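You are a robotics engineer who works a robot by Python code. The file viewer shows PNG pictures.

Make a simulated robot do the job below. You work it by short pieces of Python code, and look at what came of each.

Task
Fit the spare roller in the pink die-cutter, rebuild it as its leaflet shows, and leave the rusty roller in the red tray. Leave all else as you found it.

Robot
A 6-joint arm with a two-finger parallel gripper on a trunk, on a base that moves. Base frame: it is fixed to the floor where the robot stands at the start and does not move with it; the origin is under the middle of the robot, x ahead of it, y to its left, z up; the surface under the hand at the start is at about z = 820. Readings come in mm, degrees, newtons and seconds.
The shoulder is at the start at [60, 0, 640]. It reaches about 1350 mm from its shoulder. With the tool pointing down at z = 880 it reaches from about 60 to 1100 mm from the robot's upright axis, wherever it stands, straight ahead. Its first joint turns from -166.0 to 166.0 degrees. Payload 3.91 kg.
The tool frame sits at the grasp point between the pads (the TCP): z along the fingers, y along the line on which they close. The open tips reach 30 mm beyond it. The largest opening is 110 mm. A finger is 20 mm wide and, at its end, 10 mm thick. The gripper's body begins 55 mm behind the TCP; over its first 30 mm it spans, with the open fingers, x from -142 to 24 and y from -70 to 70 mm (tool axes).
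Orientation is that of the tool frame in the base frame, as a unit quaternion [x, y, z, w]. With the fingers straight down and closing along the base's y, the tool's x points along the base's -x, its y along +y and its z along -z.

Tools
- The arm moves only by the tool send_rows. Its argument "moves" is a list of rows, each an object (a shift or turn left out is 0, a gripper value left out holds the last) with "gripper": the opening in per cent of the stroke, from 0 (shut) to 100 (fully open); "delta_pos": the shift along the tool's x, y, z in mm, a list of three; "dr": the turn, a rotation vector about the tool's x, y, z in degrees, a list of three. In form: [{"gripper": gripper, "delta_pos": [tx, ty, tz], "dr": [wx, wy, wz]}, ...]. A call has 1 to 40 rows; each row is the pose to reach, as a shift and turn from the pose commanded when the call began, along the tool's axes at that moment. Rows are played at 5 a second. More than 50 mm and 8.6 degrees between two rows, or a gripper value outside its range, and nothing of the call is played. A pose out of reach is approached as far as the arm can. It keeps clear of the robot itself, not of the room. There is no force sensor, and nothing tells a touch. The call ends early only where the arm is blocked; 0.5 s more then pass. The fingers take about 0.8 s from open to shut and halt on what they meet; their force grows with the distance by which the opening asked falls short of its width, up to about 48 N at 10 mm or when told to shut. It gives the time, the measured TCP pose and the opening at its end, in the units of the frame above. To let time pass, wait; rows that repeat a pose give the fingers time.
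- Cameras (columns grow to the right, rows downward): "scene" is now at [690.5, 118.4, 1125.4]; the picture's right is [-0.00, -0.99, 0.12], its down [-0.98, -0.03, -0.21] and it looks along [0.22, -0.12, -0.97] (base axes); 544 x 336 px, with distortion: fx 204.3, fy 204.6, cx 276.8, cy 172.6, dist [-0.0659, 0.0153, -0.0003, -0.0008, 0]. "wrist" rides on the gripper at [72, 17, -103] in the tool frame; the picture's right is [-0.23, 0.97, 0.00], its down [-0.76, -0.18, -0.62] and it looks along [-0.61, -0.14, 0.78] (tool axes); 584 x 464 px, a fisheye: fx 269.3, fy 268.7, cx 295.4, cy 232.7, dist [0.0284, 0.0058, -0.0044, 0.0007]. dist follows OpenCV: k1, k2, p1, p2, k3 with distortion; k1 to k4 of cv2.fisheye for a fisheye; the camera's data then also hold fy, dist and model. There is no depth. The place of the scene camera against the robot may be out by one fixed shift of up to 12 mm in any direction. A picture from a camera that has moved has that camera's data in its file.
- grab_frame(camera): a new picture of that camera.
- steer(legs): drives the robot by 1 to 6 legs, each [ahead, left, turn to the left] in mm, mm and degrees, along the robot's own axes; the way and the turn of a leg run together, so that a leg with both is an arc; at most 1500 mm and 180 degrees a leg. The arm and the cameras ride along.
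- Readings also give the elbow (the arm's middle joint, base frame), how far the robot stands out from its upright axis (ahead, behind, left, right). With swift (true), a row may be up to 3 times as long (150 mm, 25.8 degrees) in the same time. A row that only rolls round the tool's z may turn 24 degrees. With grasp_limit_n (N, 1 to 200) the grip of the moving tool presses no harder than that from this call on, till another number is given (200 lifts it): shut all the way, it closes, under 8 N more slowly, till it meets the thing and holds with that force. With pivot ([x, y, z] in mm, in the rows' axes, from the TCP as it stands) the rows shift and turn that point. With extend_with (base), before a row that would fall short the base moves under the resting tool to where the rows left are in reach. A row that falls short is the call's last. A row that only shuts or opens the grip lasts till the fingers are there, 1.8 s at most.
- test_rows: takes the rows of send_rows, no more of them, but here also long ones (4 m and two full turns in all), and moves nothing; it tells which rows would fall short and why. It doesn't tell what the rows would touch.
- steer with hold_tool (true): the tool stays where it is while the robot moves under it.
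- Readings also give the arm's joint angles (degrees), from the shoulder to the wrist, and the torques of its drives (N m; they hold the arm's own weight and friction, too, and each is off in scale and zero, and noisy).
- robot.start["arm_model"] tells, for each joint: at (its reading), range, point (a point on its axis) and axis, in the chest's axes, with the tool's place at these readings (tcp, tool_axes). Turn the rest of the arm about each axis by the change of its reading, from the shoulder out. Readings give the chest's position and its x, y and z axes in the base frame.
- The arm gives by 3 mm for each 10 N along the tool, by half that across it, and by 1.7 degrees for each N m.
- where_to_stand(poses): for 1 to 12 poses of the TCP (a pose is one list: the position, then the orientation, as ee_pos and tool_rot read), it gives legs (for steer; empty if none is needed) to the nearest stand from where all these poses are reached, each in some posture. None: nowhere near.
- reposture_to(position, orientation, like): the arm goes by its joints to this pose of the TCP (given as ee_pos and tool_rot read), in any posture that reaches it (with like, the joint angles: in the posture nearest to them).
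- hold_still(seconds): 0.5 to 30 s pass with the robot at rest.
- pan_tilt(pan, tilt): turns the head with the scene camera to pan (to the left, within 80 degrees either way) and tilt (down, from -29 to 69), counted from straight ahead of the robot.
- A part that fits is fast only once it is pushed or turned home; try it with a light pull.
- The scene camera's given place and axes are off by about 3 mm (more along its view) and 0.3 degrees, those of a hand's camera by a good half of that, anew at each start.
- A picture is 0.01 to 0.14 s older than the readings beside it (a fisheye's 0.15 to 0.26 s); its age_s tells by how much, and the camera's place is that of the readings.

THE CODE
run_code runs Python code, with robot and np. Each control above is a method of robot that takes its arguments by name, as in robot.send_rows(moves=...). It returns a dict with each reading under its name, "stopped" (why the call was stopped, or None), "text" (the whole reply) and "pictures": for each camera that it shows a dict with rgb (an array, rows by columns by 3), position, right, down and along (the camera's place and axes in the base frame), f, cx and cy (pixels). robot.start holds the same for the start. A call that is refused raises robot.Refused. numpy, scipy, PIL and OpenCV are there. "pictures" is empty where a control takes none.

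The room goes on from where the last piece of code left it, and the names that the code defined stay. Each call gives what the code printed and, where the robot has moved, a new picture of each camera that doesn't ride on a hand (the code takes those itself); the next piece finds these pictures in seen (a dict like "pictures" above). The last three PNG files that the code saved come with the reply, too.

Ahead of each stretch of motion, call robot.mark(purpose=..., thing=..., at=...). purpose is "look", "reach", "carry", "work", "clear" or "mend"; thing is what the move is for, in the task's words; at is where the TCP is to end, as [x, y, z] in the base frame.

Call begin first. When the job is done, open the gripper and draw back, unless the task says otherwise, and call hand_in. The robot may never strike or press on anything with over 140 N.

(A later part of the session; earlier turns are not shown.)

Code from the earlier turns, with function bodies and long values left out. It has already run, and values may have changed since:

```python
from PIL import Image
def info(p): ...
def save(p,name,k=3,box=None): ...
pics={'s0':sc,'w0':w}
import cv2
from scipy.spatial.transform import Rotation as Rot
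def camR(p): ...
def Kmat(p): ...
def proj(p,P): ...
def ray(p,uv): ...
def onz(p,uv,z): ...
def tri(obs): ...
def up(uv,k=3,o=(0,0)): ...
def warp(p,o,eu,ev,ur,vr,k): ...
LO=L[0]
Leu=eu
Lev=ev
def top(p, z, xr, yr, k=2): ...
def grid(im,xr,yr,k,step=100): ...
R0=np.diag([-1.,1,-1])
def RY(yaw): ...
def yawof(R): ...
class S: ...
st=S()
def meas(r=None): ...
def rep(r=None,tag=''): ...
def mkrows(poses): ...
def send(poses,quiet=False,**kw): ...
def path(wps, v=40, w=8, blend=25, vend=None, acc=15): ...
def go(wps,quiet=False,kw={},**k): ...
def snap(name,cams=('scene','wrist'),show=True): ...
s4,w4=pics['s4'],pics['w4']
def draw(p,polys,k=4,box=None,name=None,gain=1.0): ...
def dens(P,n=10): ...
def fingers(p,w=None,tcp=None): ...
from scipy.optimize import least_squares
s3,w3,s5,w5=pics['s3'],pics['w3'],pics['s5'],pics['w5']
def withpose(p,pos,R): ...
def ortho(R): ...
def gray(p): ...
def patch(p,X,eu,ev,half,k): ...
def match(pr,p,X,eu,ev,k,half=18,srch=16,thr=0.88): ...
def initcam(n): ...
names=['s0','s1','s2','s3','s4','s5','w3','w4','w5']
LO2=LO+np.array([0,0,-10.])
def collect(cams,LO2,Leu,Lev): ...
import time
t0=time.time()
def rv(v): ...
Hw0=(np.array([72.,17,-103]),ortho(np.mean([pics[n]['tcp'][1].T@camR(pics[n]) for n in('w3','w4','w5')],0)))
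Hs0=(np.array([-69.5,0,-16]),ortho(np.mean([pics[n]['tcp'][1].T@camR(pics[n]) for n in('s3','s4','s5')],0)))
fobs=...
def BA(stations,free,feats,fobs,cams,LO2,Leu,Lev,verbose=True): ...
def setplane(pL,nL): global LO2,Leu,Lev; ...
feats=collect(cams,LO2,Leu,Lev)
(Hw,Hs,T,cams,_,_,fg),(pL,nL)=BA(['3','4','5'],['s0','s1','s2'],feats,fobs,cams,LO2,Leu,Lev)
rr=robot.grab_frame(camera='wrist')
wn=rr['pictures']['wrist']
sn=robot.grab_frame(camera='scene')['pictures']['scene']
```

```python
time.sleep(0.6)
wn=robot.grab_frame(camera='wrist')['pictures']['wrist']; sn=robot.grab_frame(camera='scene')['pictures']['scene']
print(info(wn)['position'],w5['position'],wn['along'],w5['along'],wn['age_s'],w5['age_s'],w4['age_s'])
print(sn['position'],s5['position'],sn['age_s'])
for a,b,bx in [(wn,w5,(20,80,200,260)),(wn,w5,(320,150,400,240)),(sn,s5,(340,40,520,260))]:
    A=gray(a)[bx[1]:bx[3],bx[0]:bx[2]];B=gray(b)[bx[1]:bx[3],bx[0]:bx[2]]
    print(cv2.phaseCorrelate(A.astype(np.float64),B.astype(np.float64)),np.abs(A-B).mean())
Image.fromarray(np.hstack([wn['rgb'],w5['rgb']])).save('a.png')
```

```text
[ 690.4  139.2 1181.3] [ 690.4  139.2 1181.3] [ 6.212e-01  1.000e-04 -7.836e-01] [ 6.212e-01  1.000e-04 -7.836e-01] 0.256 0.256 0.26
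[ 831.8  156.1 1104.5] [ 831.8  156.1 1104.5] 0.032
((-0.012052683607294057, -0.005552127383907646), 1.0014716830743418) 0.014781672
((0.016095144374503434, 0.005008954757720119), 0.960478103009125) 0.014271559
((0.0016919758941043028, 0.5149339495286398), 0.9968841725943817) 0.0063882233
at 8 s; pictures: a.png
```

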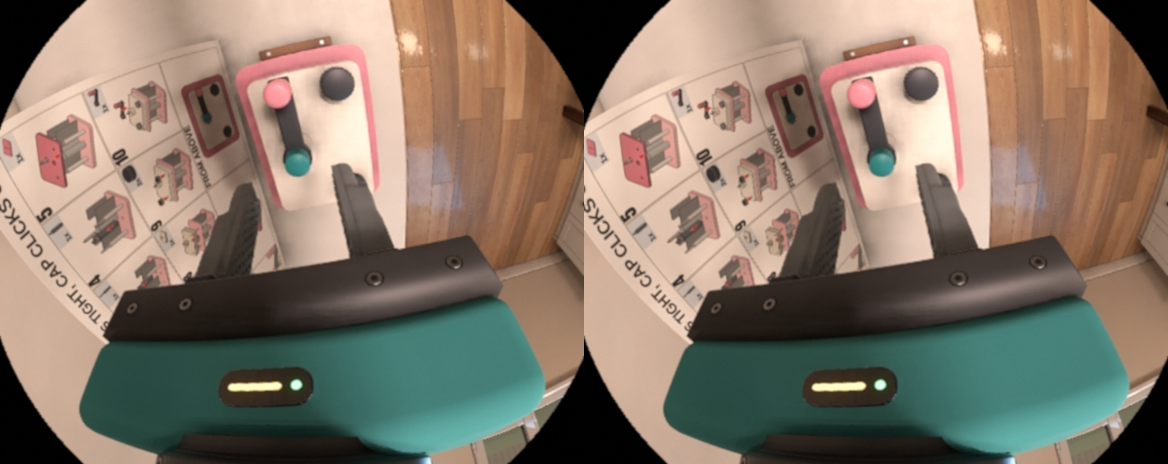

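```python
st.r=robot.hold_still(seconds=0.5); rep()
sn,wn=snap('6',show=False)
print(info(wn)['position'],w5['position'],wn['along'],w5['along'],wn['age_s'],w5['age_s'],w4['age_s'])
print(sn['position'],s5['position'],sn['age_s'])
for a,b,bx in [(wn,w5,(20,80,200,260)),(wn,w5,(320,150,400,240)),(sn,s5,(340,40,520,260))]:
    A=gray(a)[bx[1]:bx[3],bx[0]:bx[2]];B=gray(b)[bx[1]:bx[3],bx[0]:bx[2]]
    print(cv2.phaseCorrelate(A.astype(np.float64),B.astype(np.float64)),np.abs(A-B).mean())
```

```text
t 8.4 pos [ 763.   138.8 1079.3] err [-2.  -3.2  1.3] yaw 13.3 rerr [-0.01  0.11 -0.07] open 43.9 j7 -2.0 tq [-1.14, -35.7, -0.22, -20.67, -0.08, -0.17, -0.05] 
[ 689.9  139.1 1181.4] [ 690.4  139.2 1181.3] [ 6.223e-01 -2.000e-04 -7.828e-01] [ 6.212e-01  1.000e-04 -7.836e-01] 0.231 0.256 0.26
[ 831.4  156.  1104.7] [ 831.8  156.1 1104.5] 0.041
((1.212656894282972, 1.4026341825532143), 0.07593891918430674) 0.13681677
((-0.03954780630336785, -0.07385052703879325), 0.537540015779539) 0.05139613
((0.19033192968639412, 0.862717042219785), 0.9626460615844198) 0.026543148
at 8 s; pictures: scene
```

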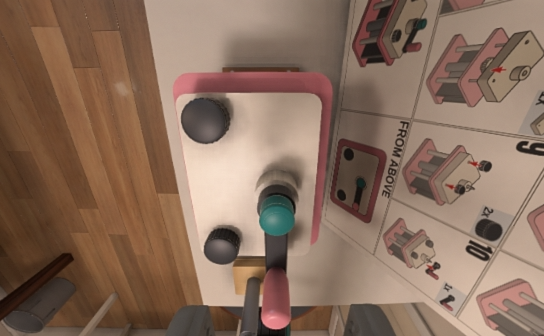

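```python
print([pics[n]['head'] for n in('s3','s4','s5','s6')])
s6,w6=pics['s6'],pics['w6']
def camT(n,T=None):
    t,R=T or pics[n]['tcp']; H=Hw if n[0]=='w' else Hs
    return withpose(pics[n],t+R@H[0],R@H[1])
Hw=Hw0; Hs=(np.array([-72.5,0.8,-14]),Hs0[1])
cams={n:camT(n) for n in ['s3','s4','s6','w3','w6']}; 
for n in ['s0','s1','s2']: c=initcam(n); cams[n]=withpose(c,c['position']+np.array([4,0,-1.]),camR(c))
def collect(cams,LO2,Leu,Lev,refL=('s1','s0','s4','s6'),refF=('s0','s2','s4','s6')):
    feats=[]
    for u in np.arange(-290,5,14):
        for v in np.arange(0,280,14):
            X=LO2+u*Leu+v*Lev
            rb,ref=max([(patch(cams[n],X,Leu,Lev,18,1.5)[1],n) for n in refL])
            if rb<0.3: continue
            o={ref:proj(cams[ref],X)}
            for n in cams:
                if n!=ref:
                    m=match(cams[ref],cams[n],X,Leu,Lev,1.5,srch=10)
                    if m is not None:o[n]=m
            if len(o)>1: feats.append(dict(kind='L',X=X,o=o))
    ex,ey=np.eye(3)[:2]
    for x in np.arange(-300,1500,60):
        for y in np.arange(350,1700,60):
            X=np.array([x,y,0.])
            rb,ref=max([(patch(cams[n],X,ex,ey,18,.25)[1],n) for n in refF])
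            if rb<0.3: continue
            o={ref:proj(cams[ref],X)}
            for n in cams:
                if n!=ref:
                    m=match(cams[ref],cams[n],X,ex,ey,.25,srch=6,thr=0.85)
                    if m is not None:o[n]=m
            if len(o)>1: feats.append(dict(kind='F',X=X,o=o))
    return feats
fobs=[(('s6' if n=='s5' else n),a,b,c) for n,a,b,c in fobs if n not in('w4','w5')]
save(w6,'a.png',8,(215,145,375,240))
for it in range(2):
    feats=collect(cams,LO2,Leu,Lev)
    (Hw,Hs,T,C,_,_,fg),(pL,nL)=BA(['3','4','6'],['s0','s1','s2'],feats,fobs,cams,LO2,Leu,Lev,it==1); setplane(pL,nL)
    cams={n:C[n] for n in cams}
print(LO2,Leu,Lev)
```

```text
[(-0.1, 22.1), (-0.1, 22.1), (-0.1, 22.1), (-0.1, 22.1)]
Hw [  73.12   18.19 -105.02] [-0.09  0.03  0.12] sd [0.37 0.28 0.52 0.11 0.08 0.11]
Hs [-71.71   1.11 -12.16] [-0.12  0.19  0.22] sd [0.32 0.21 0.38 0.11 0.11 0.08]
stations [[ 0.22 -0.05  0.41  0.04 -0.05 -0.  ]
 [-0.22 -0.24 -0.01 -0.01  0.08  0.04]
 [-0.08  0.28 -0.36 -0.04 -0.06 -0.04]]
free [[ 5.44  0.72 -3.91 -0.21  0.13 -0.29]
 [ 6.49 -1.59 -2.68 -0.09 -0.08 -0.4 ]
 [ 2.41  2.12 -2.54 -0.33  0.15 -0.07]]
pl,fl,fg [-0.12  0.04 -0.01  1.46 -0.03 -0.02 -0.21  0.7   0.06]
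{'s1': 0.11, 's0': 0.12, 'w6': 0.16, 's4': 0.17, 's6': 0.1, 'w3': 0.29, 's3': 0.17, 's2': 0.19}
[[-1.1, 0.1], [-0.9, 0.4], [0.3, -0.0], [0.3, -0.2], [-0.7, 0.0], [-0.8, 0.3], [-0.2, -0.0], [0.1, 0.1], [0.2, -0.1], [-0.2, -0.0]]
[671.46178973  36.20922359 843.74342294] [-0.98134761 -0.19221863  0.00297616] [ 0.09864772 -0.49022492  0.86599547]
at 8 s; pictures: a.png
```

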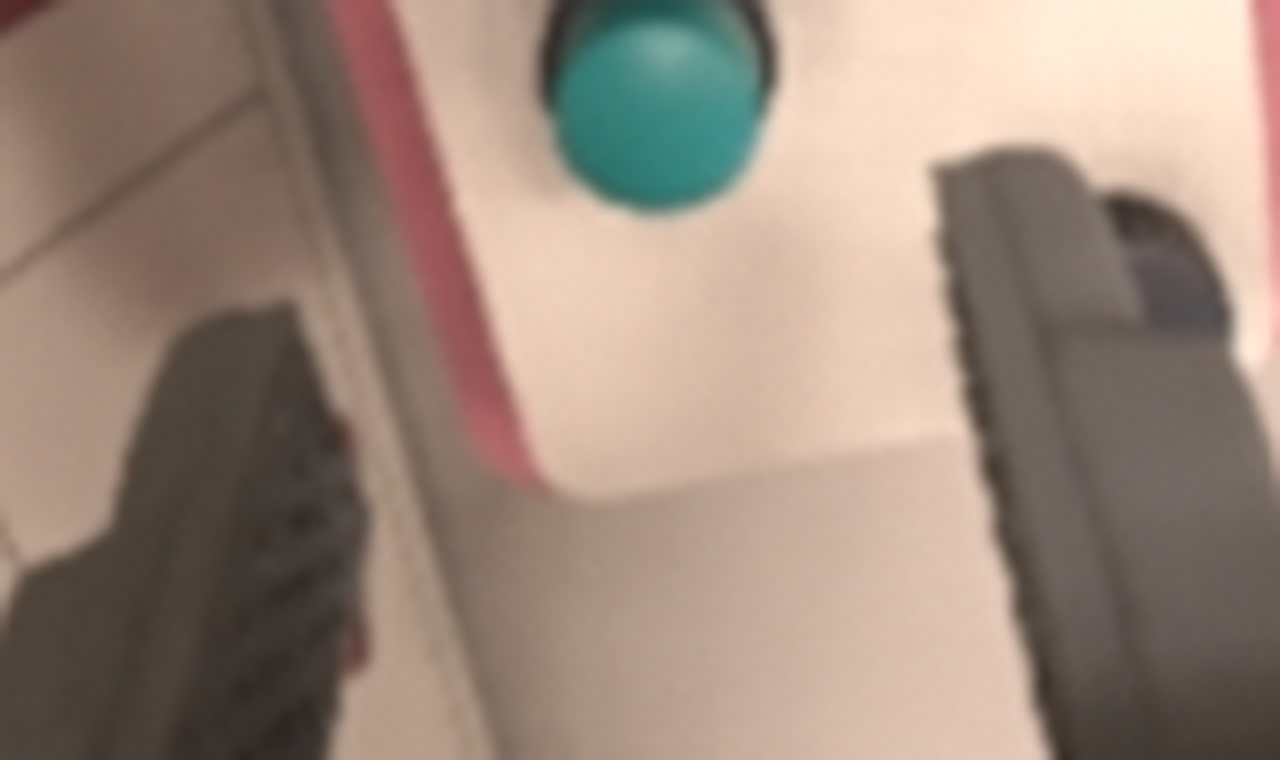

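```python
from scipy.ndimage import map_coordinates
def circ(c,r,n=48):
    a=np.linspace(0,2*np.pi,n+1); return np.array(c,float)+r*np.stack([np.cos(a),np.sin(a),0*a],1)
def cyl(x,y,z0,z1,r,f=0):
    out=[circ((x,y,z0),r)]
    if f>0:
        for a in np.radians([0,30,60,90]): out.append(circ((x,y,z1-f+f*np.sin(a)),r-f+f*np.cos(a)))
    else: out.append(circ((x,y,z1),r))
    return np.vstack(out)
def rrect(c,yaw,a,b,r,n=8):
    pts=[]
    for k,(sx,sy) in enumerate([(1,1),(-1,1),(-1,-1),(1,-1)]):
        t=np.radians(np.linspace(90*k,90*k+90,n)); pts+=list(np.stack([sx*(a/2-r)+r*np.cos(t),sy*(b/2-r)+r*np.sin(t),0*t],1))
    pts.append(pts[0]); return np.array(c,float)+dens(pts,6)@Rot.from_euler('z',yaw,degrees=True).as_matrix().T
def edges(p,uv,nrm,rng=3,minstr=6):
    im=cv2.GaussianBlur(p['rgb'].astype(np.float32),(0,0),0.5)**1.0
    t=np.arange(-rng,rng+.01,.25); q=uv[:,None,:]+t[None,:,None]*nrm[:,None,:]
    val=np.stack([map_coordinates(im[...,c],[q[...,1],q[...,0]],order=3,mode='nearest') for c in range(3)],-1)
    g=np.linalg.norm(np.gradient(val,.25,axis=1),axis=2); i=np.clip(g.argmax(1),1,len(t)-2); k=np.arange(len(uv))
    den=g[k,i-1]-2*g[k,i]+g[k,i+1]; off=t[i]+.25*np.clip(.5*(g[k,i-1]-g[k,i+1])/np.where(den<-1e-6,den,-1e9),-1,1)
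    H,W=im.shape[:2]; ok=(g[k,i]>minstr)&(np.abs(off)<rng-.3)&(uv[:,0]>3)&(uv[:,0]<W-4)&(uv[:,1]>3)&(uv[:,1]<H-4)
    return uv+off[:,None]*nrm,ok
def fitsil(model,x0,views,sig=None,rngs=(5,3,2),mask=None,verbose=True,minstr=6):
    # model(x)-> list of (point cloud, 'hull'|'curve'); silhouettes / curves fitted to edges
    x=np.array(x0,float); x0=x.copy(); sig=np.array(sig if sig is not None else [30]*len(x),float)
    for rng in rngs:
        obs=[]
        for vi,p in enumerate(views):
            for mi,(P,kind) in enumerate(model(x)):
                uv=proj(p,P)
                if not np.isfinite(uv).all(): continue
                if kind=='hull': idx=cv2.convexHull(uv.astype(np.float32),returnPoints=False).ravel(); idx=np.r_[idx,idx[0]]
                else: idx=np.arange(len(P))
                A=[];B=[];Tt=[]
                seg=np.linalg.norm(np.diff(uv[idx],axis=0),axis=1); cum=np.r_[0,np.cumsum(seg)]
                for s in np.arange(.5,cum[-1],2.):
                    j=np.searchsorted(cum,s)-1; A.append(idx[j]);B.append(idx[j+1]);Tt.append((s-cum[j])/seg[j])
                if not A: continue
                A,B,Tt=np.array(A),np.array(B),np.array(Tt)[:,None]
                m=uv[A]*(1-Tt)+uv[B]*Tt; d=uv[B]-uv[A]; nr=np.stack([d[:,1],-d[:,0]],1); nr/=np.linalg.norm(nr,axis=1)[:,None]
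                e,ok=edges(p,m,nr,rng,minstr)
                if mask: ok&=mask(vi,mi,P[A]*(1-Tt)+P[B]*Tt,m)
                obs.append((vi,mi,A[ok],B[ok],Tt[ok],nr[ok],e[ok]))
        def res(x,parts=False):
            M=model(x); out=[]
            for vi,mi,A,B,Tt,nr,e in obs:
                P=M[mi][0]; out.append(((proj(views[vi],P[A]*(1-Tt)+P[B]*Tt)-e)*nr).sum(1) if len(A) else np.zeros(0))
            if parts: return out
            e=np.concatenate(out)/.4; e=np.sign(e)*np.sqrt(2*np.log1p(e*e/2))
            return np.r_[e*.5,(x-x0)/sig]
        x=x+least_squares(lambda d:res(x+d),np.zeros(len(x))).x
    if verbose: print(x.round(2),[(len(o),round(float(np.median(np.abs(o))),2)) if len(o) else 0 for o in res(x,True)])
    return x
V=[cams[n] for n in('s0','s4','s6','w6')]
print('cap',tri([(cams['s0'],up((495,297),5,(120,40))),(cams['s4'],up((881,116))),(cams['s6'],up((831,666)))]))
print('handle',tri([(cams['s0'],up((567,738),5,(120,40))),(cams['s4'],up((907,464))),(cams['s6'],up((828,960)))]))
print('nutN',tri([(cams['s0'],up((268,790),5,(120,40))),(cams['s4'],up((708,389))),(cams['s6'],up((663,751)))]))
print('nutF',tri([(cams['s0'],up((193,160),5,(120,40))),(cams['s6'],up((611,366)))]))
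```

```text
cap (array([766.5, 140.6, 997. ]), [array([-0. , -0.4]), array([0.1, 0.6]), array([-0.1, -0.2])])
handle (array([ 709.9,  128. , 1014.9]), [array([-0.3, -0.5]), array([0.2, 0.7]), array([ 0. , -0.4])])
nutN (array([708.8, 172.2, 966.7]), [array([ 0. , -0.1]), array([-0. ,  0.1]), array([-0., -0.])])
nutF (array([805.6, 194. , 968. ]), [array([-0.3, -0. ]), array([ 0.4, -0. ])])
at 8 s; pictures: none, as the robot has not moved
```

```python
xcap=fitsil(lambda x:[(cyl(x[0],x[1],x[2],x[3],x[4],2.5),'hull')],[766.5,140.6,982,998,10],V,rngs=(3,2,1.5))
xh=fitsil(lambda x:[(cyl(x[0],x[1],x[2],x[3],x[4],2.5),'hull')],[709.9,128,984,1016,9],V,rngs=(3,2,1.5))
xn1=fitsil(lambda x:[(cyl(x[0],x[1],x[2],x[3],x[4],1.5),'hull')],[708.8,172.2,952,967,13.5],V,rngs=(3,2,1.5))
xn2=fitsil(lambda x:[(cyl(x[0],x[1],x[2],x[3],x[4],1.5),'hull')],[805.6,194,952,967,13.5],V[:3],rngs=(3,2,1.5))
xcov=fitsil(lambda x:[(rrect(x[:3],x[3],x[4],x[5],x[6]),'curve')],[762,160,952,12.7,132,96,8],V,rngs=(5,3,2,1.5))
xpl=fitsil(lambda x:[(rrect(x[:3],x[3],x[4],x[5],x[6]),'curve')],[763,156,930,12.7,162,120,12],V,rngs=(5,3,2,1.5))
def cylw(x): return [circ((x[0],x[1],x[2]),x[4]),circ((x[0],x[1],x[3]),x[4])]
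pol=cylw(xcap)+cylw(xh)+cylw(xn1)+cylw(xn2)+[rrect(xcov[:3],*xcov[3:]),rrect(xpl[:3],*xpl[3:])]
draw(cams['s6'],pol,4,(150,50,400,336),'a.png'); draw(cams['s0'],pol,4,(120,40,320,260),'b.png'); draw(cams['w6'],pol,5,(220,20,400,220),'c.png');
```

```text
[766.98 140.74 985.15 998.56  10.02] [(55, 0.22), (62, 0.16), (54, 0.14), (38, 0.22)]
[ 709.99  128.03  983.91 1016.43    8.77] [(57, 0.23), (53, 0.19), (73, 0.22), (43, 0.28)]
[708.85 172.24 956.01 968.97  13.52] [(67, 0.16), (59, 0.16), (58, 0.19), (55, 0.16)]
[805.58 194.45 956.06 969.22  13.54] [(62, 0.12), 0, (75, 0.1)]
[762.86 158.28 955.74  12.91 131.79  93.52   8.74] [(250, 0.19), (183, 0.15), (262, 0.14), (218, 0.24)]
[763.12 158.07 929.14  12.97 159.01 119.59  13.99] [(197, 0.19), (189, 0.15), (246, 0.19), (218, 0.16)]
at 8 s; pictures: a.png, b.png, c.png
```

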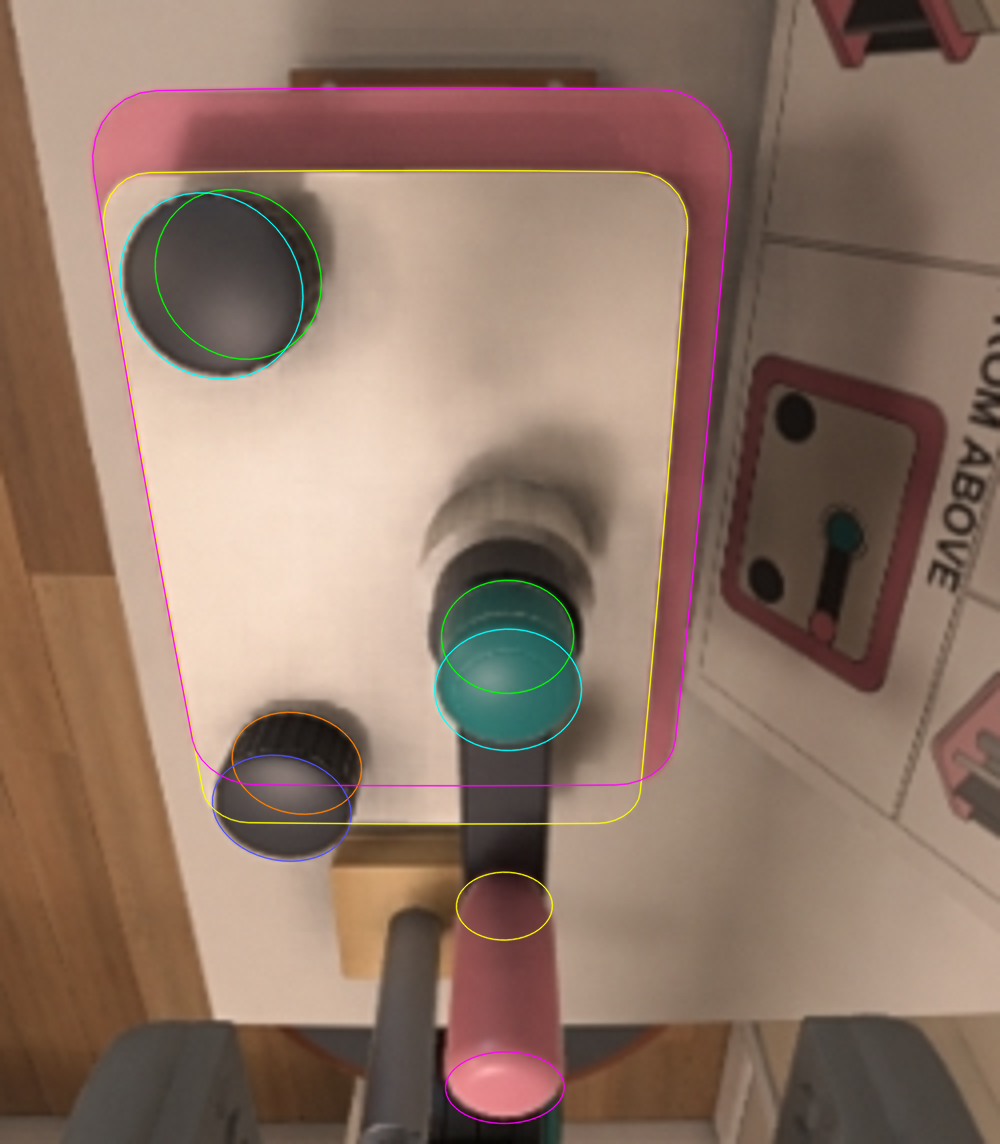

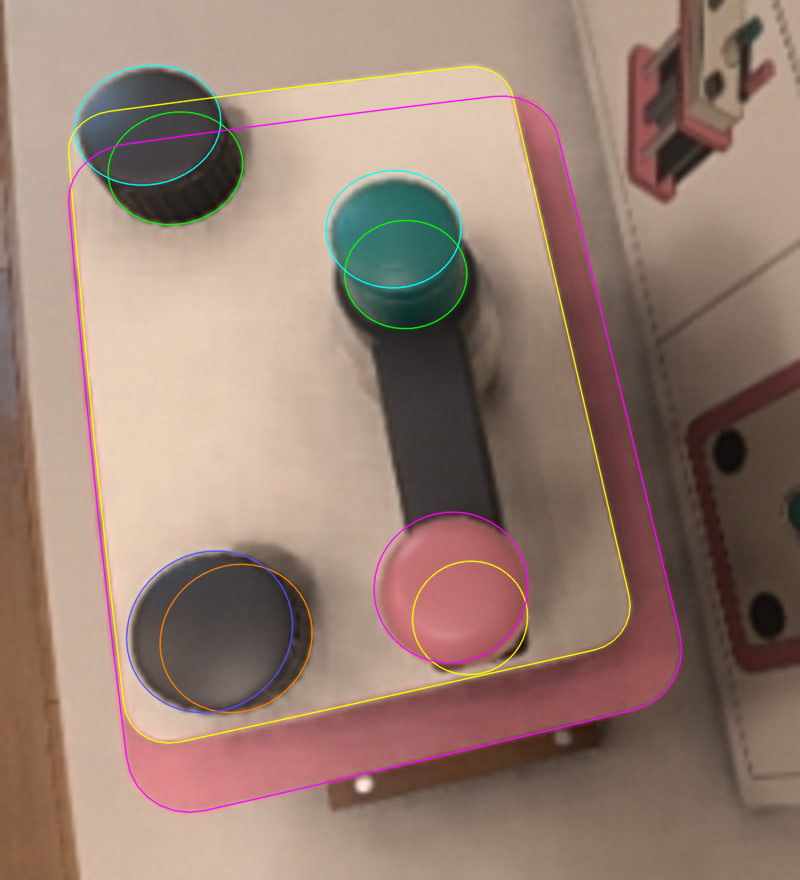

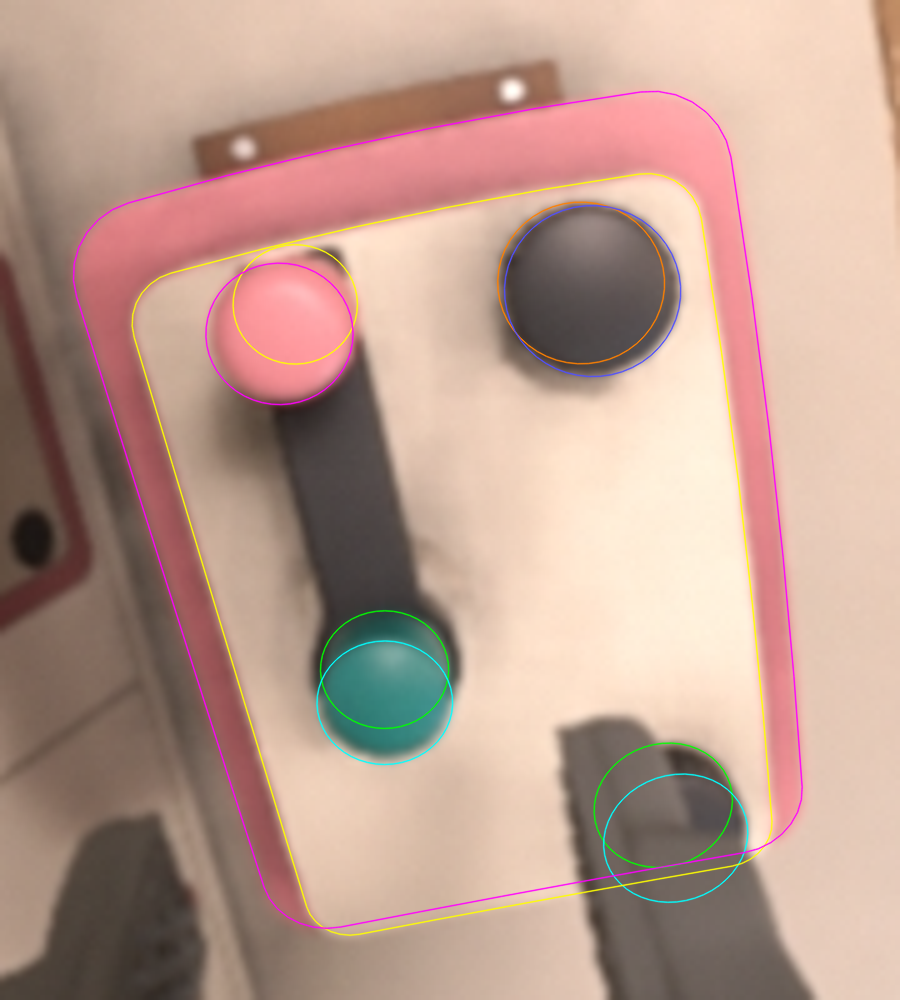

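```python
DC=np.array([763.0,158.15,0]); DY=12.95
Rd=Rot.from_euler('z',DY,degrees=True).as_matrix()
def B(u,v,z): return DC+Rd@np.array([u,v,z],float)
def D(p): return np.round(Rd.T@(np.array(p,float)[:3]-DC),2)
print('cap',D([*xcap[:2],0]),'handle',D([*xh[:2],0]),'nuts',D([*xn1[:2],0]),D([*xn2[:2],0]))
c=cams
X=tri([(c['s2'],up((657,590))),(c['s4'],up((669,797))),(c['s6'],up((609,918)))]); print('table corner',X,D(X[0]))
X=tri([(c['s2'],up((805,530))),(c['w3'],up((560,199),2)),(c['s4'],up((810,875)))]); print('spare top',X,D(X[0]))
X=tri([(c['s0'],up((633,708))),(c['w3'],up((680,345),2)),(c['w6'],up((511,90),5,(220,20)))]); print('screw',X,D(X[0]))
print('right corner',D(onz(c['w3'],up((99,376),2),818)))
for uv in [(356,5),(450,1000)]: print('left edge',D(onz(c['s0'],up(uv),818)))
for uv in [(236,497),(296,457)]: print('tray rim',D(onz(c['w3'],up(uv,2),860)))
print('leaflet',[D(LO2+a*Leu+b*Lev) for a,b in[(10,-20),(10,278),(-390,278)]])
def rebase():
    p,R=meas(); st.p=p.copy()
def settle():
    st.r=robot.hold_still(seconds=0.5)
rebase()
robot.mark(purpose="reach", thing="cap", at=[767,140.7,1015.5])
go([((767,140.7,1055),DY,38),((767,140.7,1015.5),DY,34)],v=25,vend=8)
a,b=snap('7')
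```

```text
cap [ -0.03 -17.86   0.  ] handle [-58.41 -17.48   0.  ] nuts [-49.61  25.86   0.  ] [49.63 25.83  0.  ]
table corner (array([408.2, 208.4, 821.5]), [array([ 0.3, -0.2]), array([-0.8,  0.3]), array([ 0.5, -0.1])]) [-334.51  128.48  821.5 ]
spare top (array([526. , 125. , 956.6]), [array([0.3, 0.6]), array([-0.3,  0.4]), array([-0.5, -0.4])]) [-238.4   20.8  956.6]
screw (array([672.1, 171.8, 829.2]), [array([-0.5, -0.1]), array([-0.8,  0. ]), array([0.5, 0.1])]) [-85.53  33.67 829.2 ]
right corner [-335.14 -486.09  818.  ]
left edge [332.41 128.76 818.  ]
left edge [-185.27  128.93  818.  ]
tray rim [-149.68 -392.09  860.  ]
tray rim [-153.43 -289.79  860.  ]
leaflet [array([-126.26,  -88.  ,  826.45]), array([-130.35, -236.96, 1084.52]), array([ 269.44, -250.  , 1083.33])]
 t 10.3 pos [ 767.4  145.5 1013.8] err [ 0.4  4.8 -1.7] yaw 12.9 rerr [-0.21 -0.14 -0.09] open 34.2 j7 -1.2 tq [-0.52, -36.61, -0.6, -20.95, -0.12, -0.06, 0.01]
at 10 s; pictures: scene, s.png, w.png
```

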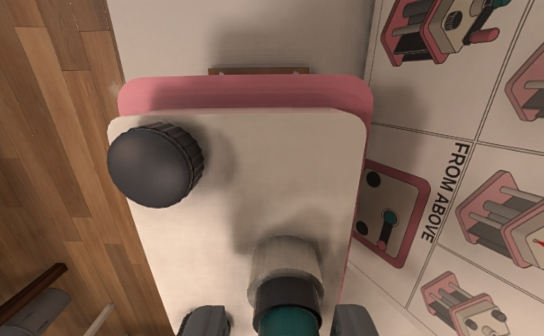

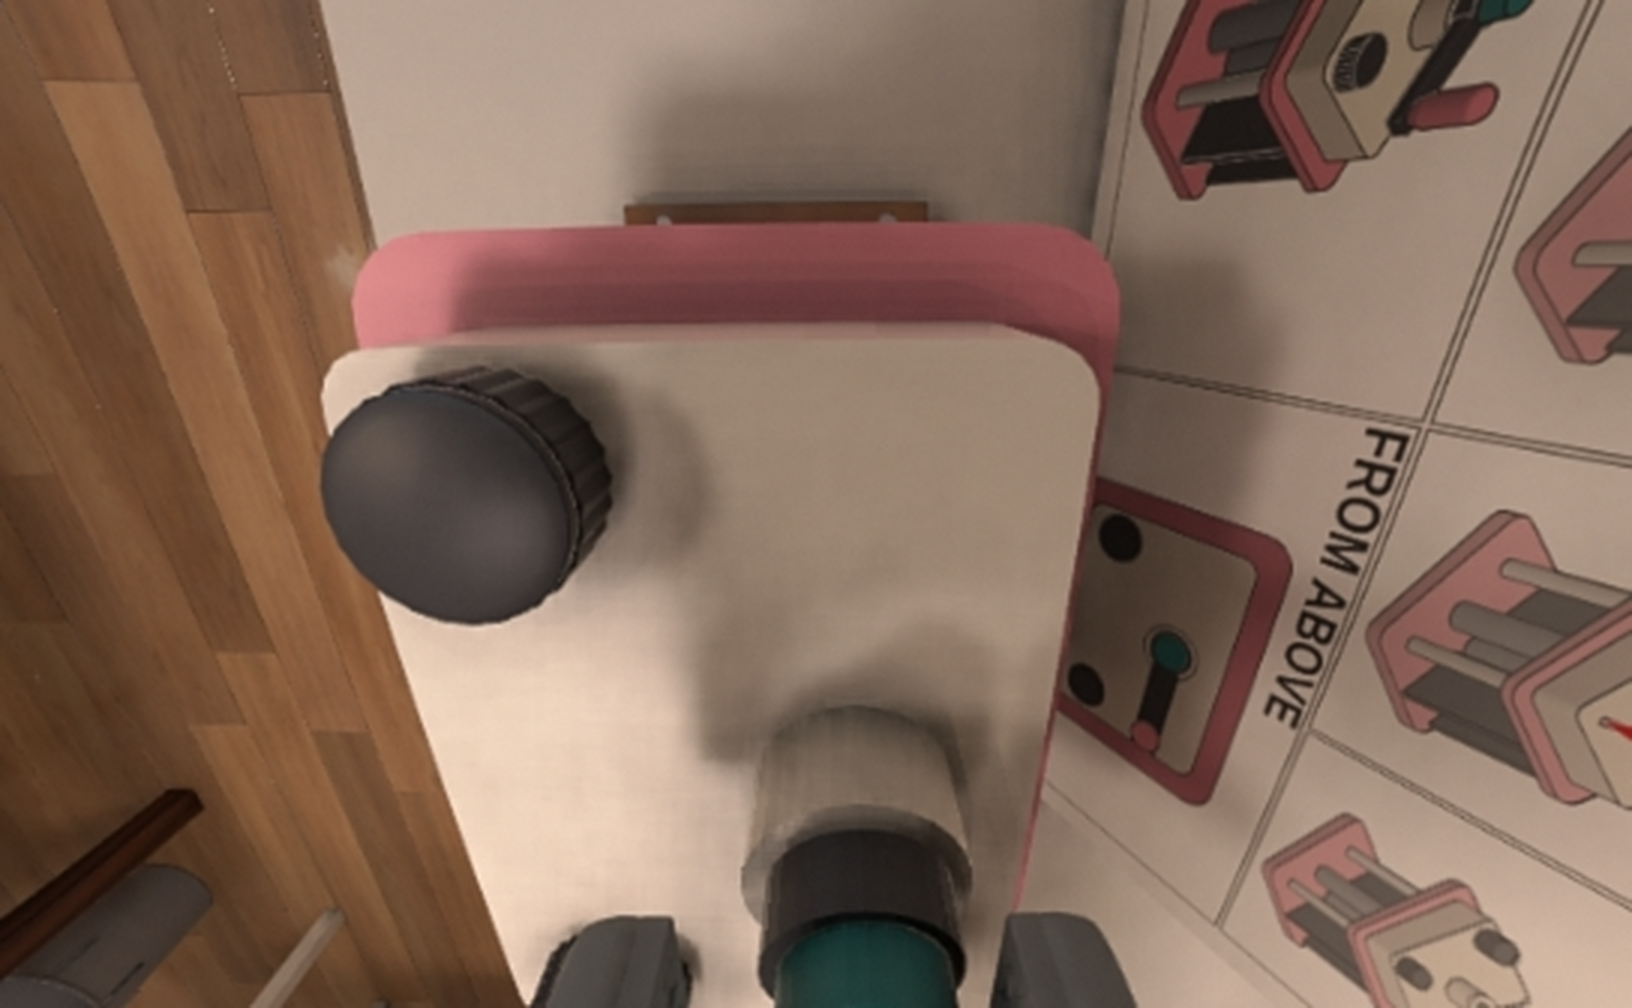

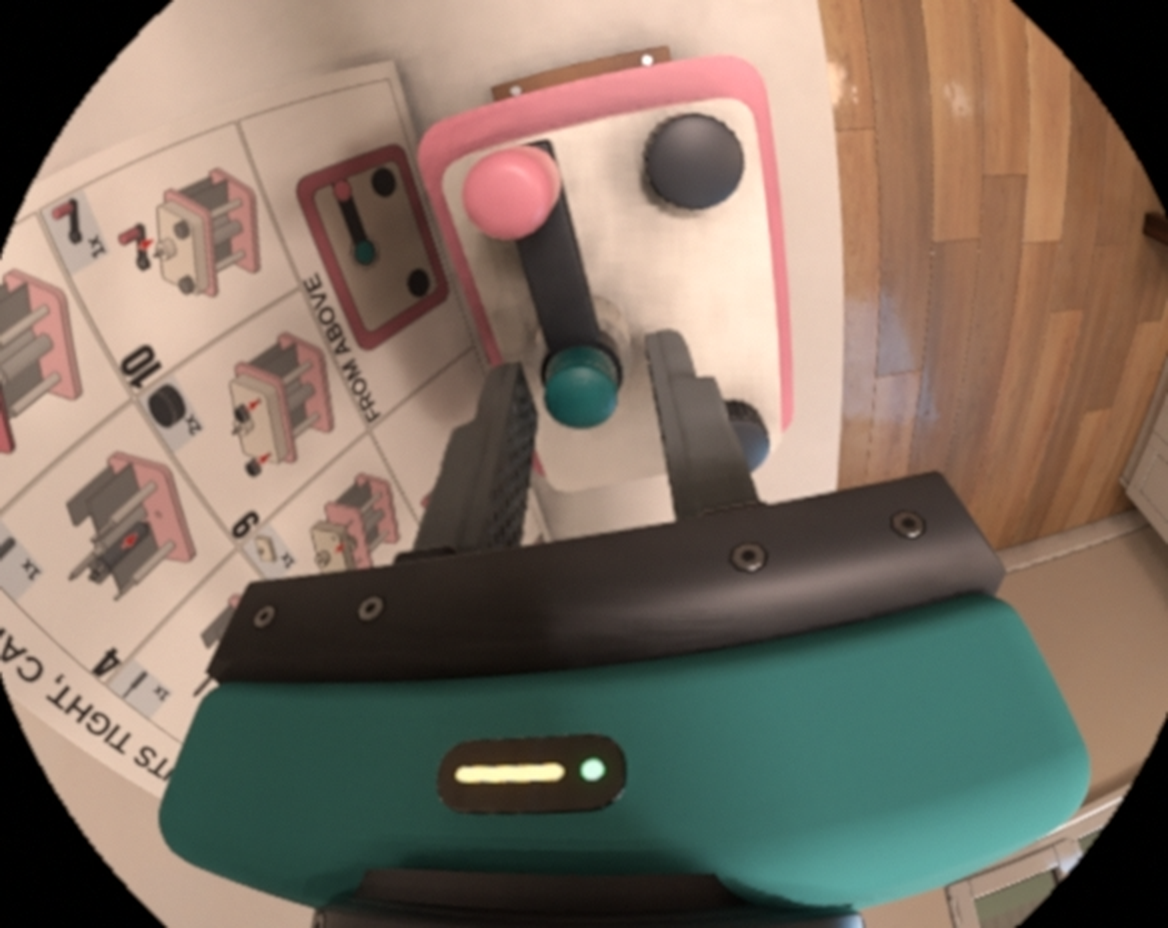

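```python
for p,R,g,r_ in st.log:
    print(p,r_['ee_pos'],r_['joint angles'],r_['robot x, y, heading'],r_['chest position'],r_['chest axes'],r_['elbow'])
print(st.r['text'])
```

```text
[ 670.  138. 1105.] [669.8, 135.9, 1107.4] [-12.6, 3.1, 0.0, 82.7, 0.0, 94.1, 4.7] [-0.9, 1.7, -0.2] [61.2, 0.0, 639.7] [[1.0, 0.0, -0.0032], [0.0, 1.0, -0.0005], [0.0032, 0.0005, 1.0]] [136.3, 17.9, 1230.1]
[ 765.  142. 1078.] [763.3, 138.9, 1079.1] [-11.3, 12.1, 0.0, 74.7, -0.1, 93.2, -2.0] [-0.9, 1.7, -0.2] [62.4, 0.4, 639.4] [[1.0, 0.0, -0.0042], [0.0, 1.0, -0.0006], [0.0042, 0.0006, 1.0]] [225.7, 30.2, 1208.0]
[ 767.   140.7 1015.5] [767.4, 145.5, 1013.8] [-11.6, 12.0, 0.0, 81.5, -0.2, 86.2, -1.2] [-0.9, 1.7, -0.2] [62.3, 0.4, 639.4] [[1.0, 0.0, -0.004], [0.0, 1.0, -0.0006], [0.004, 0.0006, 1.0]] [224.7, 33.4, 1209.2]
clock: 10.3
ee_pos: [767.4, 145.5, 1013.8]
tool_rot: [-0.112, 0.994, -0.002, 0.001]
opening: 34.2
joint angles: [-11.6, 12.0, 0.0, 81.5, -0.2, 86.2, -1.2]
joint torques: [-0.52, -36.61, -0.6, -20.95, -0.12, -0.06, 0.01]
elbow: [224.7, 33.4, 1209.2]
joints allow a turn about the tool's z of: [170.0, -170.0]
robot x, y, heading: [-0.9, 1.7, -0.2]
stands out: [887.0, 305.0, 305.0, 305.0]
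chest position: [62.3, 0.4, 639.4]
chest axes: [[1.0, 0.0, -0.004], [0.0, 1.0, -0.0006], [0.004, 0.0006, 1.0]]
head pan, tilt: [-0.1, 22.1]
at 10 s; pictures: none, as the robot has not moved
```

```python
rebase()
go([((767,140.7,1014.8),DY,27)],v=2,acc=2)
print(st.r['joint angles'])
a,b=snap('8',cams=('scene','wrist'),show=False); save(a,'s.png',4,(150,200,400,336))
```

```text
t 11.7 pos [ 767.3  137.3 1016.8] err [ 0.3 -3.4  2. ] yaw 12.9 rerr [-0.23 -0.03 -0.09] open 27.3 j7 -1.7 tq [-1.51, -35.46, -0.37, -20.95, -0.1, -0.11, 0.0] 
[-11.1, 11.8, 0.0, 81.6, -0.2, 86.4, -1.7]
at 12 s; pictures: scene, s.png
```

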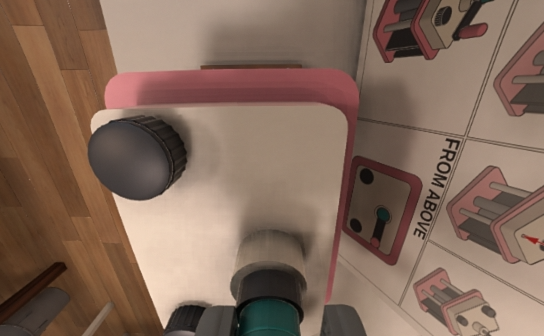

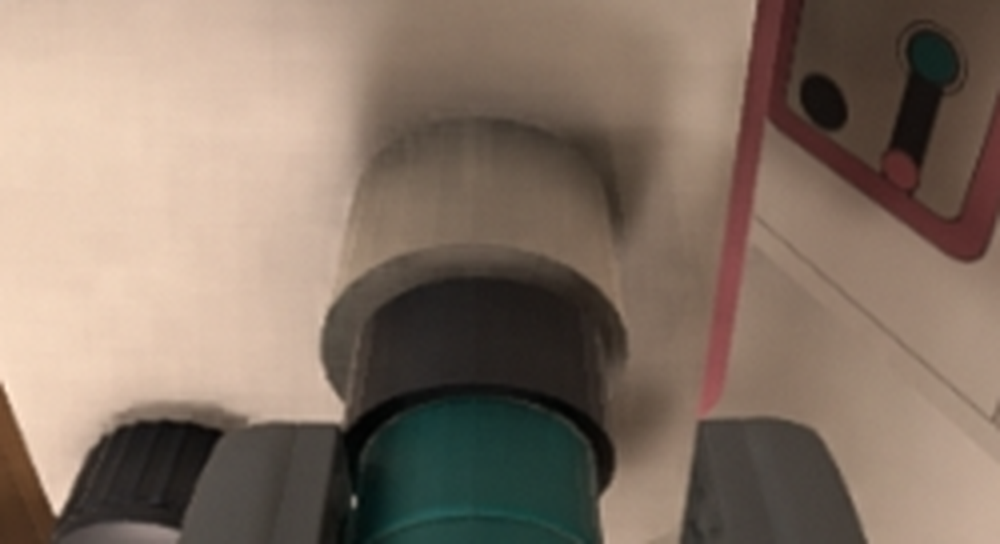

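```python
st.off=np.array([1.6,-1.6,0.4]); st.hist=[]
def rebase(p=None):
    p=meas()[0] if p is None else np.array(p,float); st.off=st.off+st.p-p; st.p=p.copy()
def rep(r=None,tag=''):
    r=r or st.r; p,R=meas(r)
    e=Rot.from_matrix(R@st.R.T).as_rotvec(degrees=True)
    print(tag,'t',r['clock'],'uvz',D(p).round(1),'err',np.round(Rd.T@(p-st.p),1),'pure',np.round(Rd.T@(p-st.p-st.off),1),'yaw %.1f'%yawof(R),'rerr',np.round(e,2),'open',r['opening'],'q',r['joint angles'],'tq',r['joint torques'],'STOP '+str(r['stopped']) if r['stopped'] else '')
    st.hist.append((st.p+st.off,st.R.copy(),p,R,r['joint angles'],r['joint torques']))
def grip(mm,dp=(0,0,0),**kw): return send([(st.p+np.array(dp),st.R,mm/1.1)],**kw)
robot.mark(purpose="work", thing="cap", at=[767,140.7,1015])
send([(st.p+np.array([0,.8,0]),st.R,0)]*3)
a,b=snap('9',show=False); save(a,'s.png',4,(150,200,400,336))
```

```text
t 13.3 uvz [-5.0000e-01 -1.8300e+01  1.0158e+03] err [-0.7 -1.2  1. ] pure [-1.9  0.7  0.6] yaw 12.7 rerr [-0.24  0.09 -0.21] open 18.9 q [-11.3, 11.9, 0.0, 81.5, -0.4, 86.5, -1.4] tq [-0.24, -37.54, -0.37, -24.63, -0.33, -0.22, 0.05]
at 13 s; pictures: scene, s.png
```

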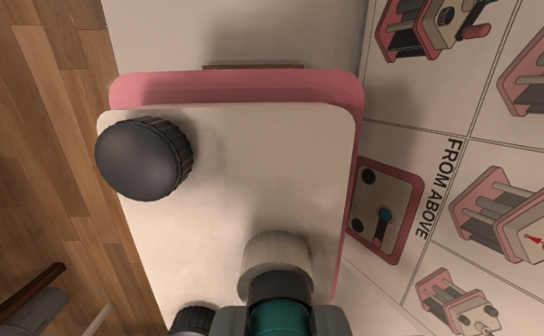

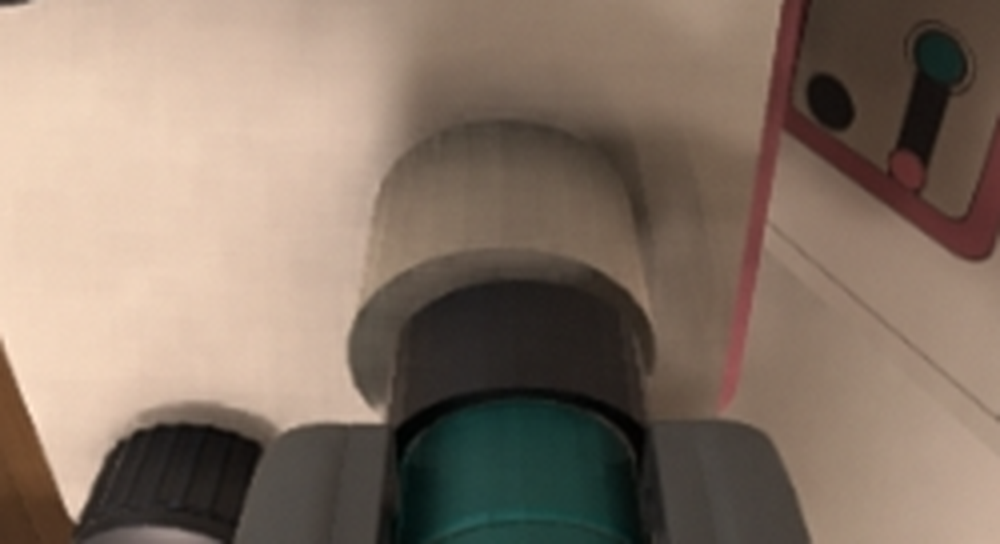

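```python
np.set_printoptions(suppress=True,linewidth=200)
G={}; G['cap']=meas()
robot.mark(purpose="work", thing="cap", at=[767,140.7,1050])
go([(st.p+np.array([0,0,36]),None,None)],v=8,acc=3,vend=8)
a,b=snap('10')
```

```text
t 15.1 uvz [   0.8  -19.4 1053. ] err [ 0.6 -2.3  2.2] pure [-0.6 -0.4  1.8] yaw 12.7 rerr [-0.13  0.1  -0.21] open 18.9 q [-11.2, 12.1, 0.0, 77.4, -0.2, 90.4, -1.6] tq [-1.34, -35.42, -0.09, -21.21, -0.06, -0.02, -0.01]
at 15 s; pictures: scene, s.png, w.png
```

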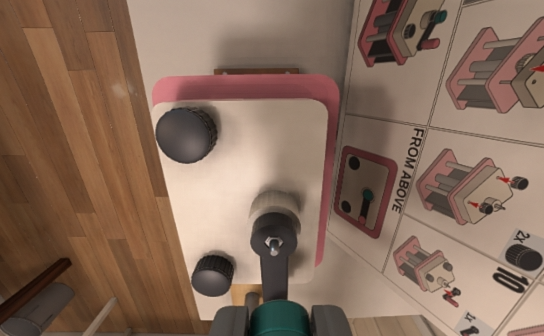

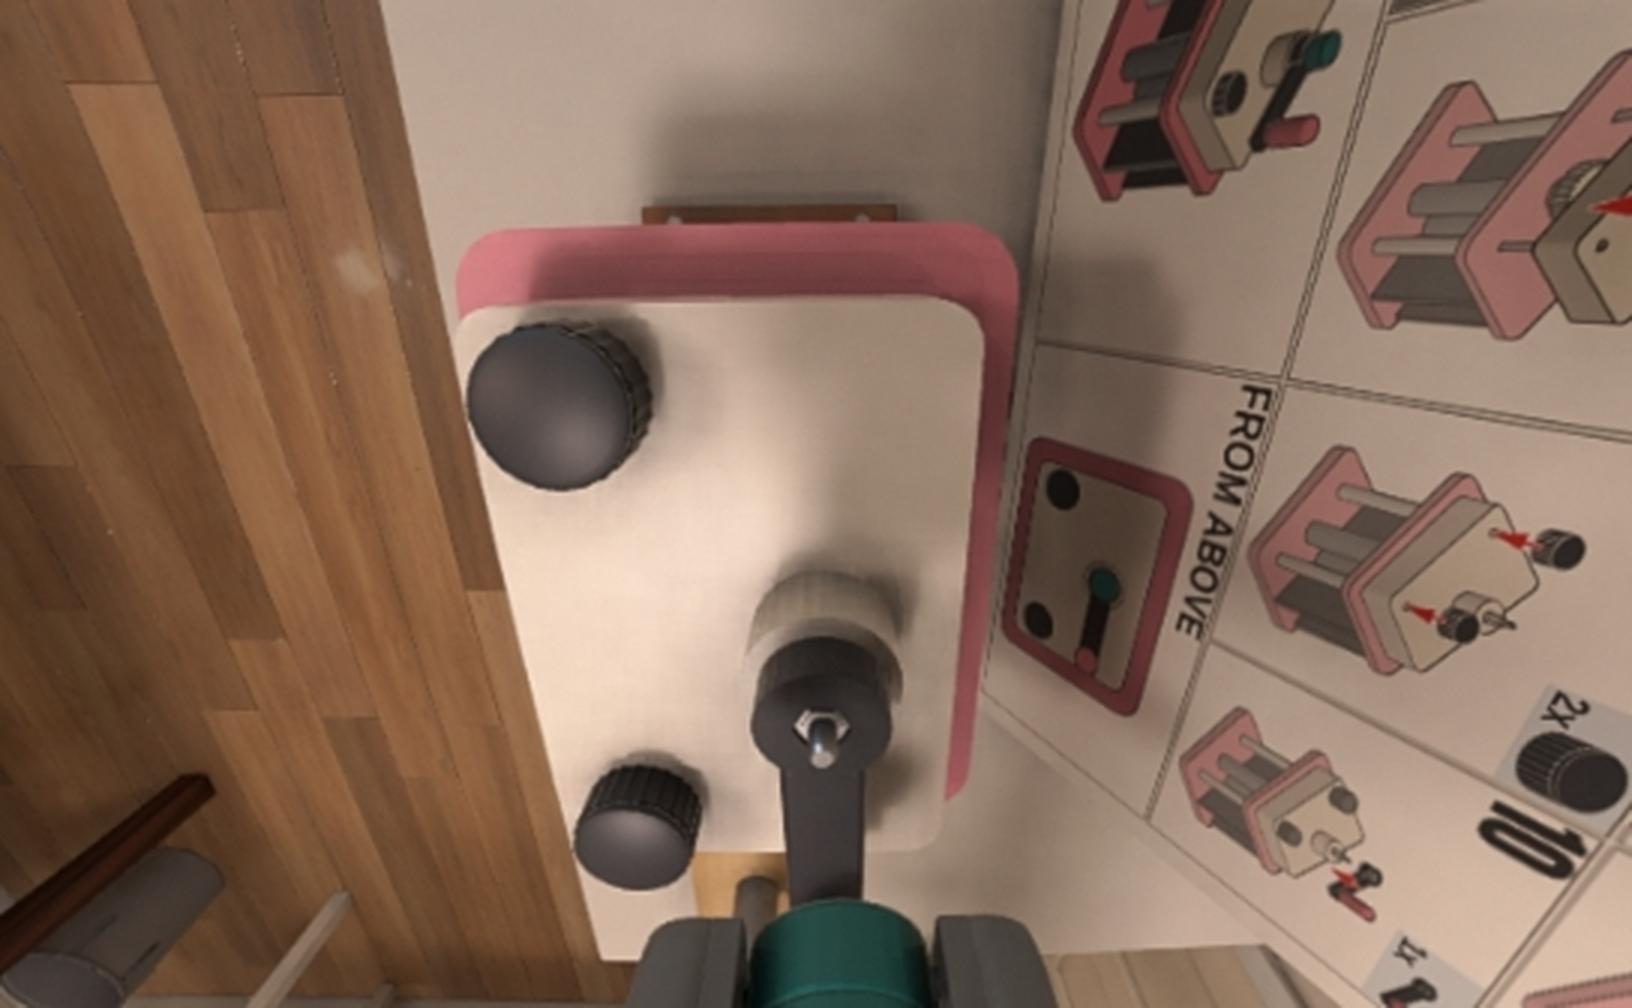

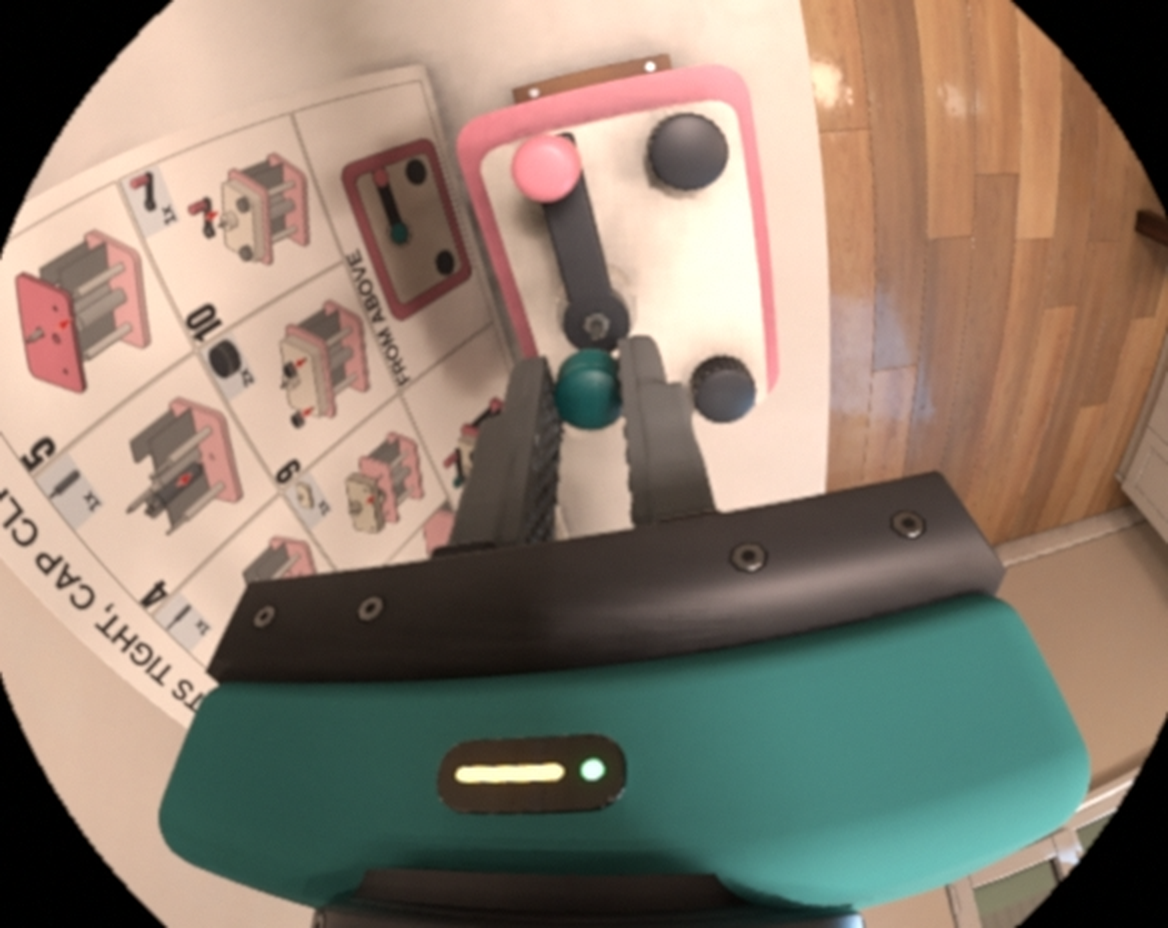

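```python
def toolcam(n):
    # camera in a frame fixed to the tool: x=-tool x, y=tool y, z=-tool z (as base at yaw 0), origin TCP
    H=Hw if n[0]=='w' else Hs
    return withpose(pics[n],R0@H[0],R0@H[1])
tv=[toolcam('s10'),toolcam('w10')]
xc=fitsil(lambda x:[(cyl(x[0],x[1],x[2],x[3],x[4],2.5),'hull')],[0.5,0,-31.5,-17,10],tv,sig=[3,3,3,3,.2],rngs=(4,2,1.5),mask=lambda vi,mi,P,m:np.abs(P[:,1])<8.5)
a=draw(tv[0],cylw(xc),6,(200,270,360,336),gain=1.5); b=draw(tv[1],cylw(xc),8,(235,150,355,230),gain=1.5)
Image.fromarray(np.vstack([a,b])).save('a.png')
for n in('s7','s9','s10'): cams[n]=camT(n)
V2=[cams[n] for n in('s6','s7','s9','s10')]
xboss=fitsil(lambda x:[(circ((767,140.7,x[0]),x[1])[list(range(36,48))+list(range(0,13))],'curve')],[973,15.5],V2,rngs=(4,2,1.5),minstr=3)
xhub=fitsil(lambda x:[(cyl(x[0],x[1],x[2],x[3],x[4]),'hull')],[767,140.7,973,984,12.5],[cams['s10'],cams['s7'],cams['s9'],cams['w6'],cams['s4']],rngs=(4,2,1.5),mask=lambda vi,mi,P,m:(P[:,0]>763))
draw(cams['s10'],cylw(xhub)+[circ((767,140.7,xboss[0]),xboss[1])],10,(230,180,320,310),'b.png',1.5)
# table edges
def line(a,b,n=30): return np.linspace(a,b,n)
Vt=[cams[n] for n in('s0','s2','s3','s4','s6','w3','w6')]
xt=fitsil(lambda x:[(line(B(-330,x[0],x[2]),B(-100,x[0]+x[3],x[2])),'curve'),(line(B(x[1],120,x[2]),B(x[1]+x[4],-60,x[2])),'curve')],[128.7,-334.5,820,0,0],Vt,rngs=(3,2,1.5))
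```

```text
[  1.27   0.31 -30.84 -17.65   9.89] [(27, 0.12), (35, 0.18)]
[972.85  14.22] [(31, 0.2), (27, 0.73), (25, 0.41), (16, 0.53)]
[767.97 140.94 973.54 987.21  11.74] [(28, 0.55), (40, 0.45), (45, 0.41), (26, 0.34), (38, 0.34)]
[ 129.97 -338.    818.55   -0.36    0.28] [(34, 0.41), 0, (85, 0.4), (53, 0.11), (76, 0.2), (50, 0.23), (58, 0.18), (38, 0.11), (50, 0.08), (25, 0.16), (72, 0.17), (46, 0.07), (8, 0.12), 0]
at 15 s; pictures: a.png, b.png
```

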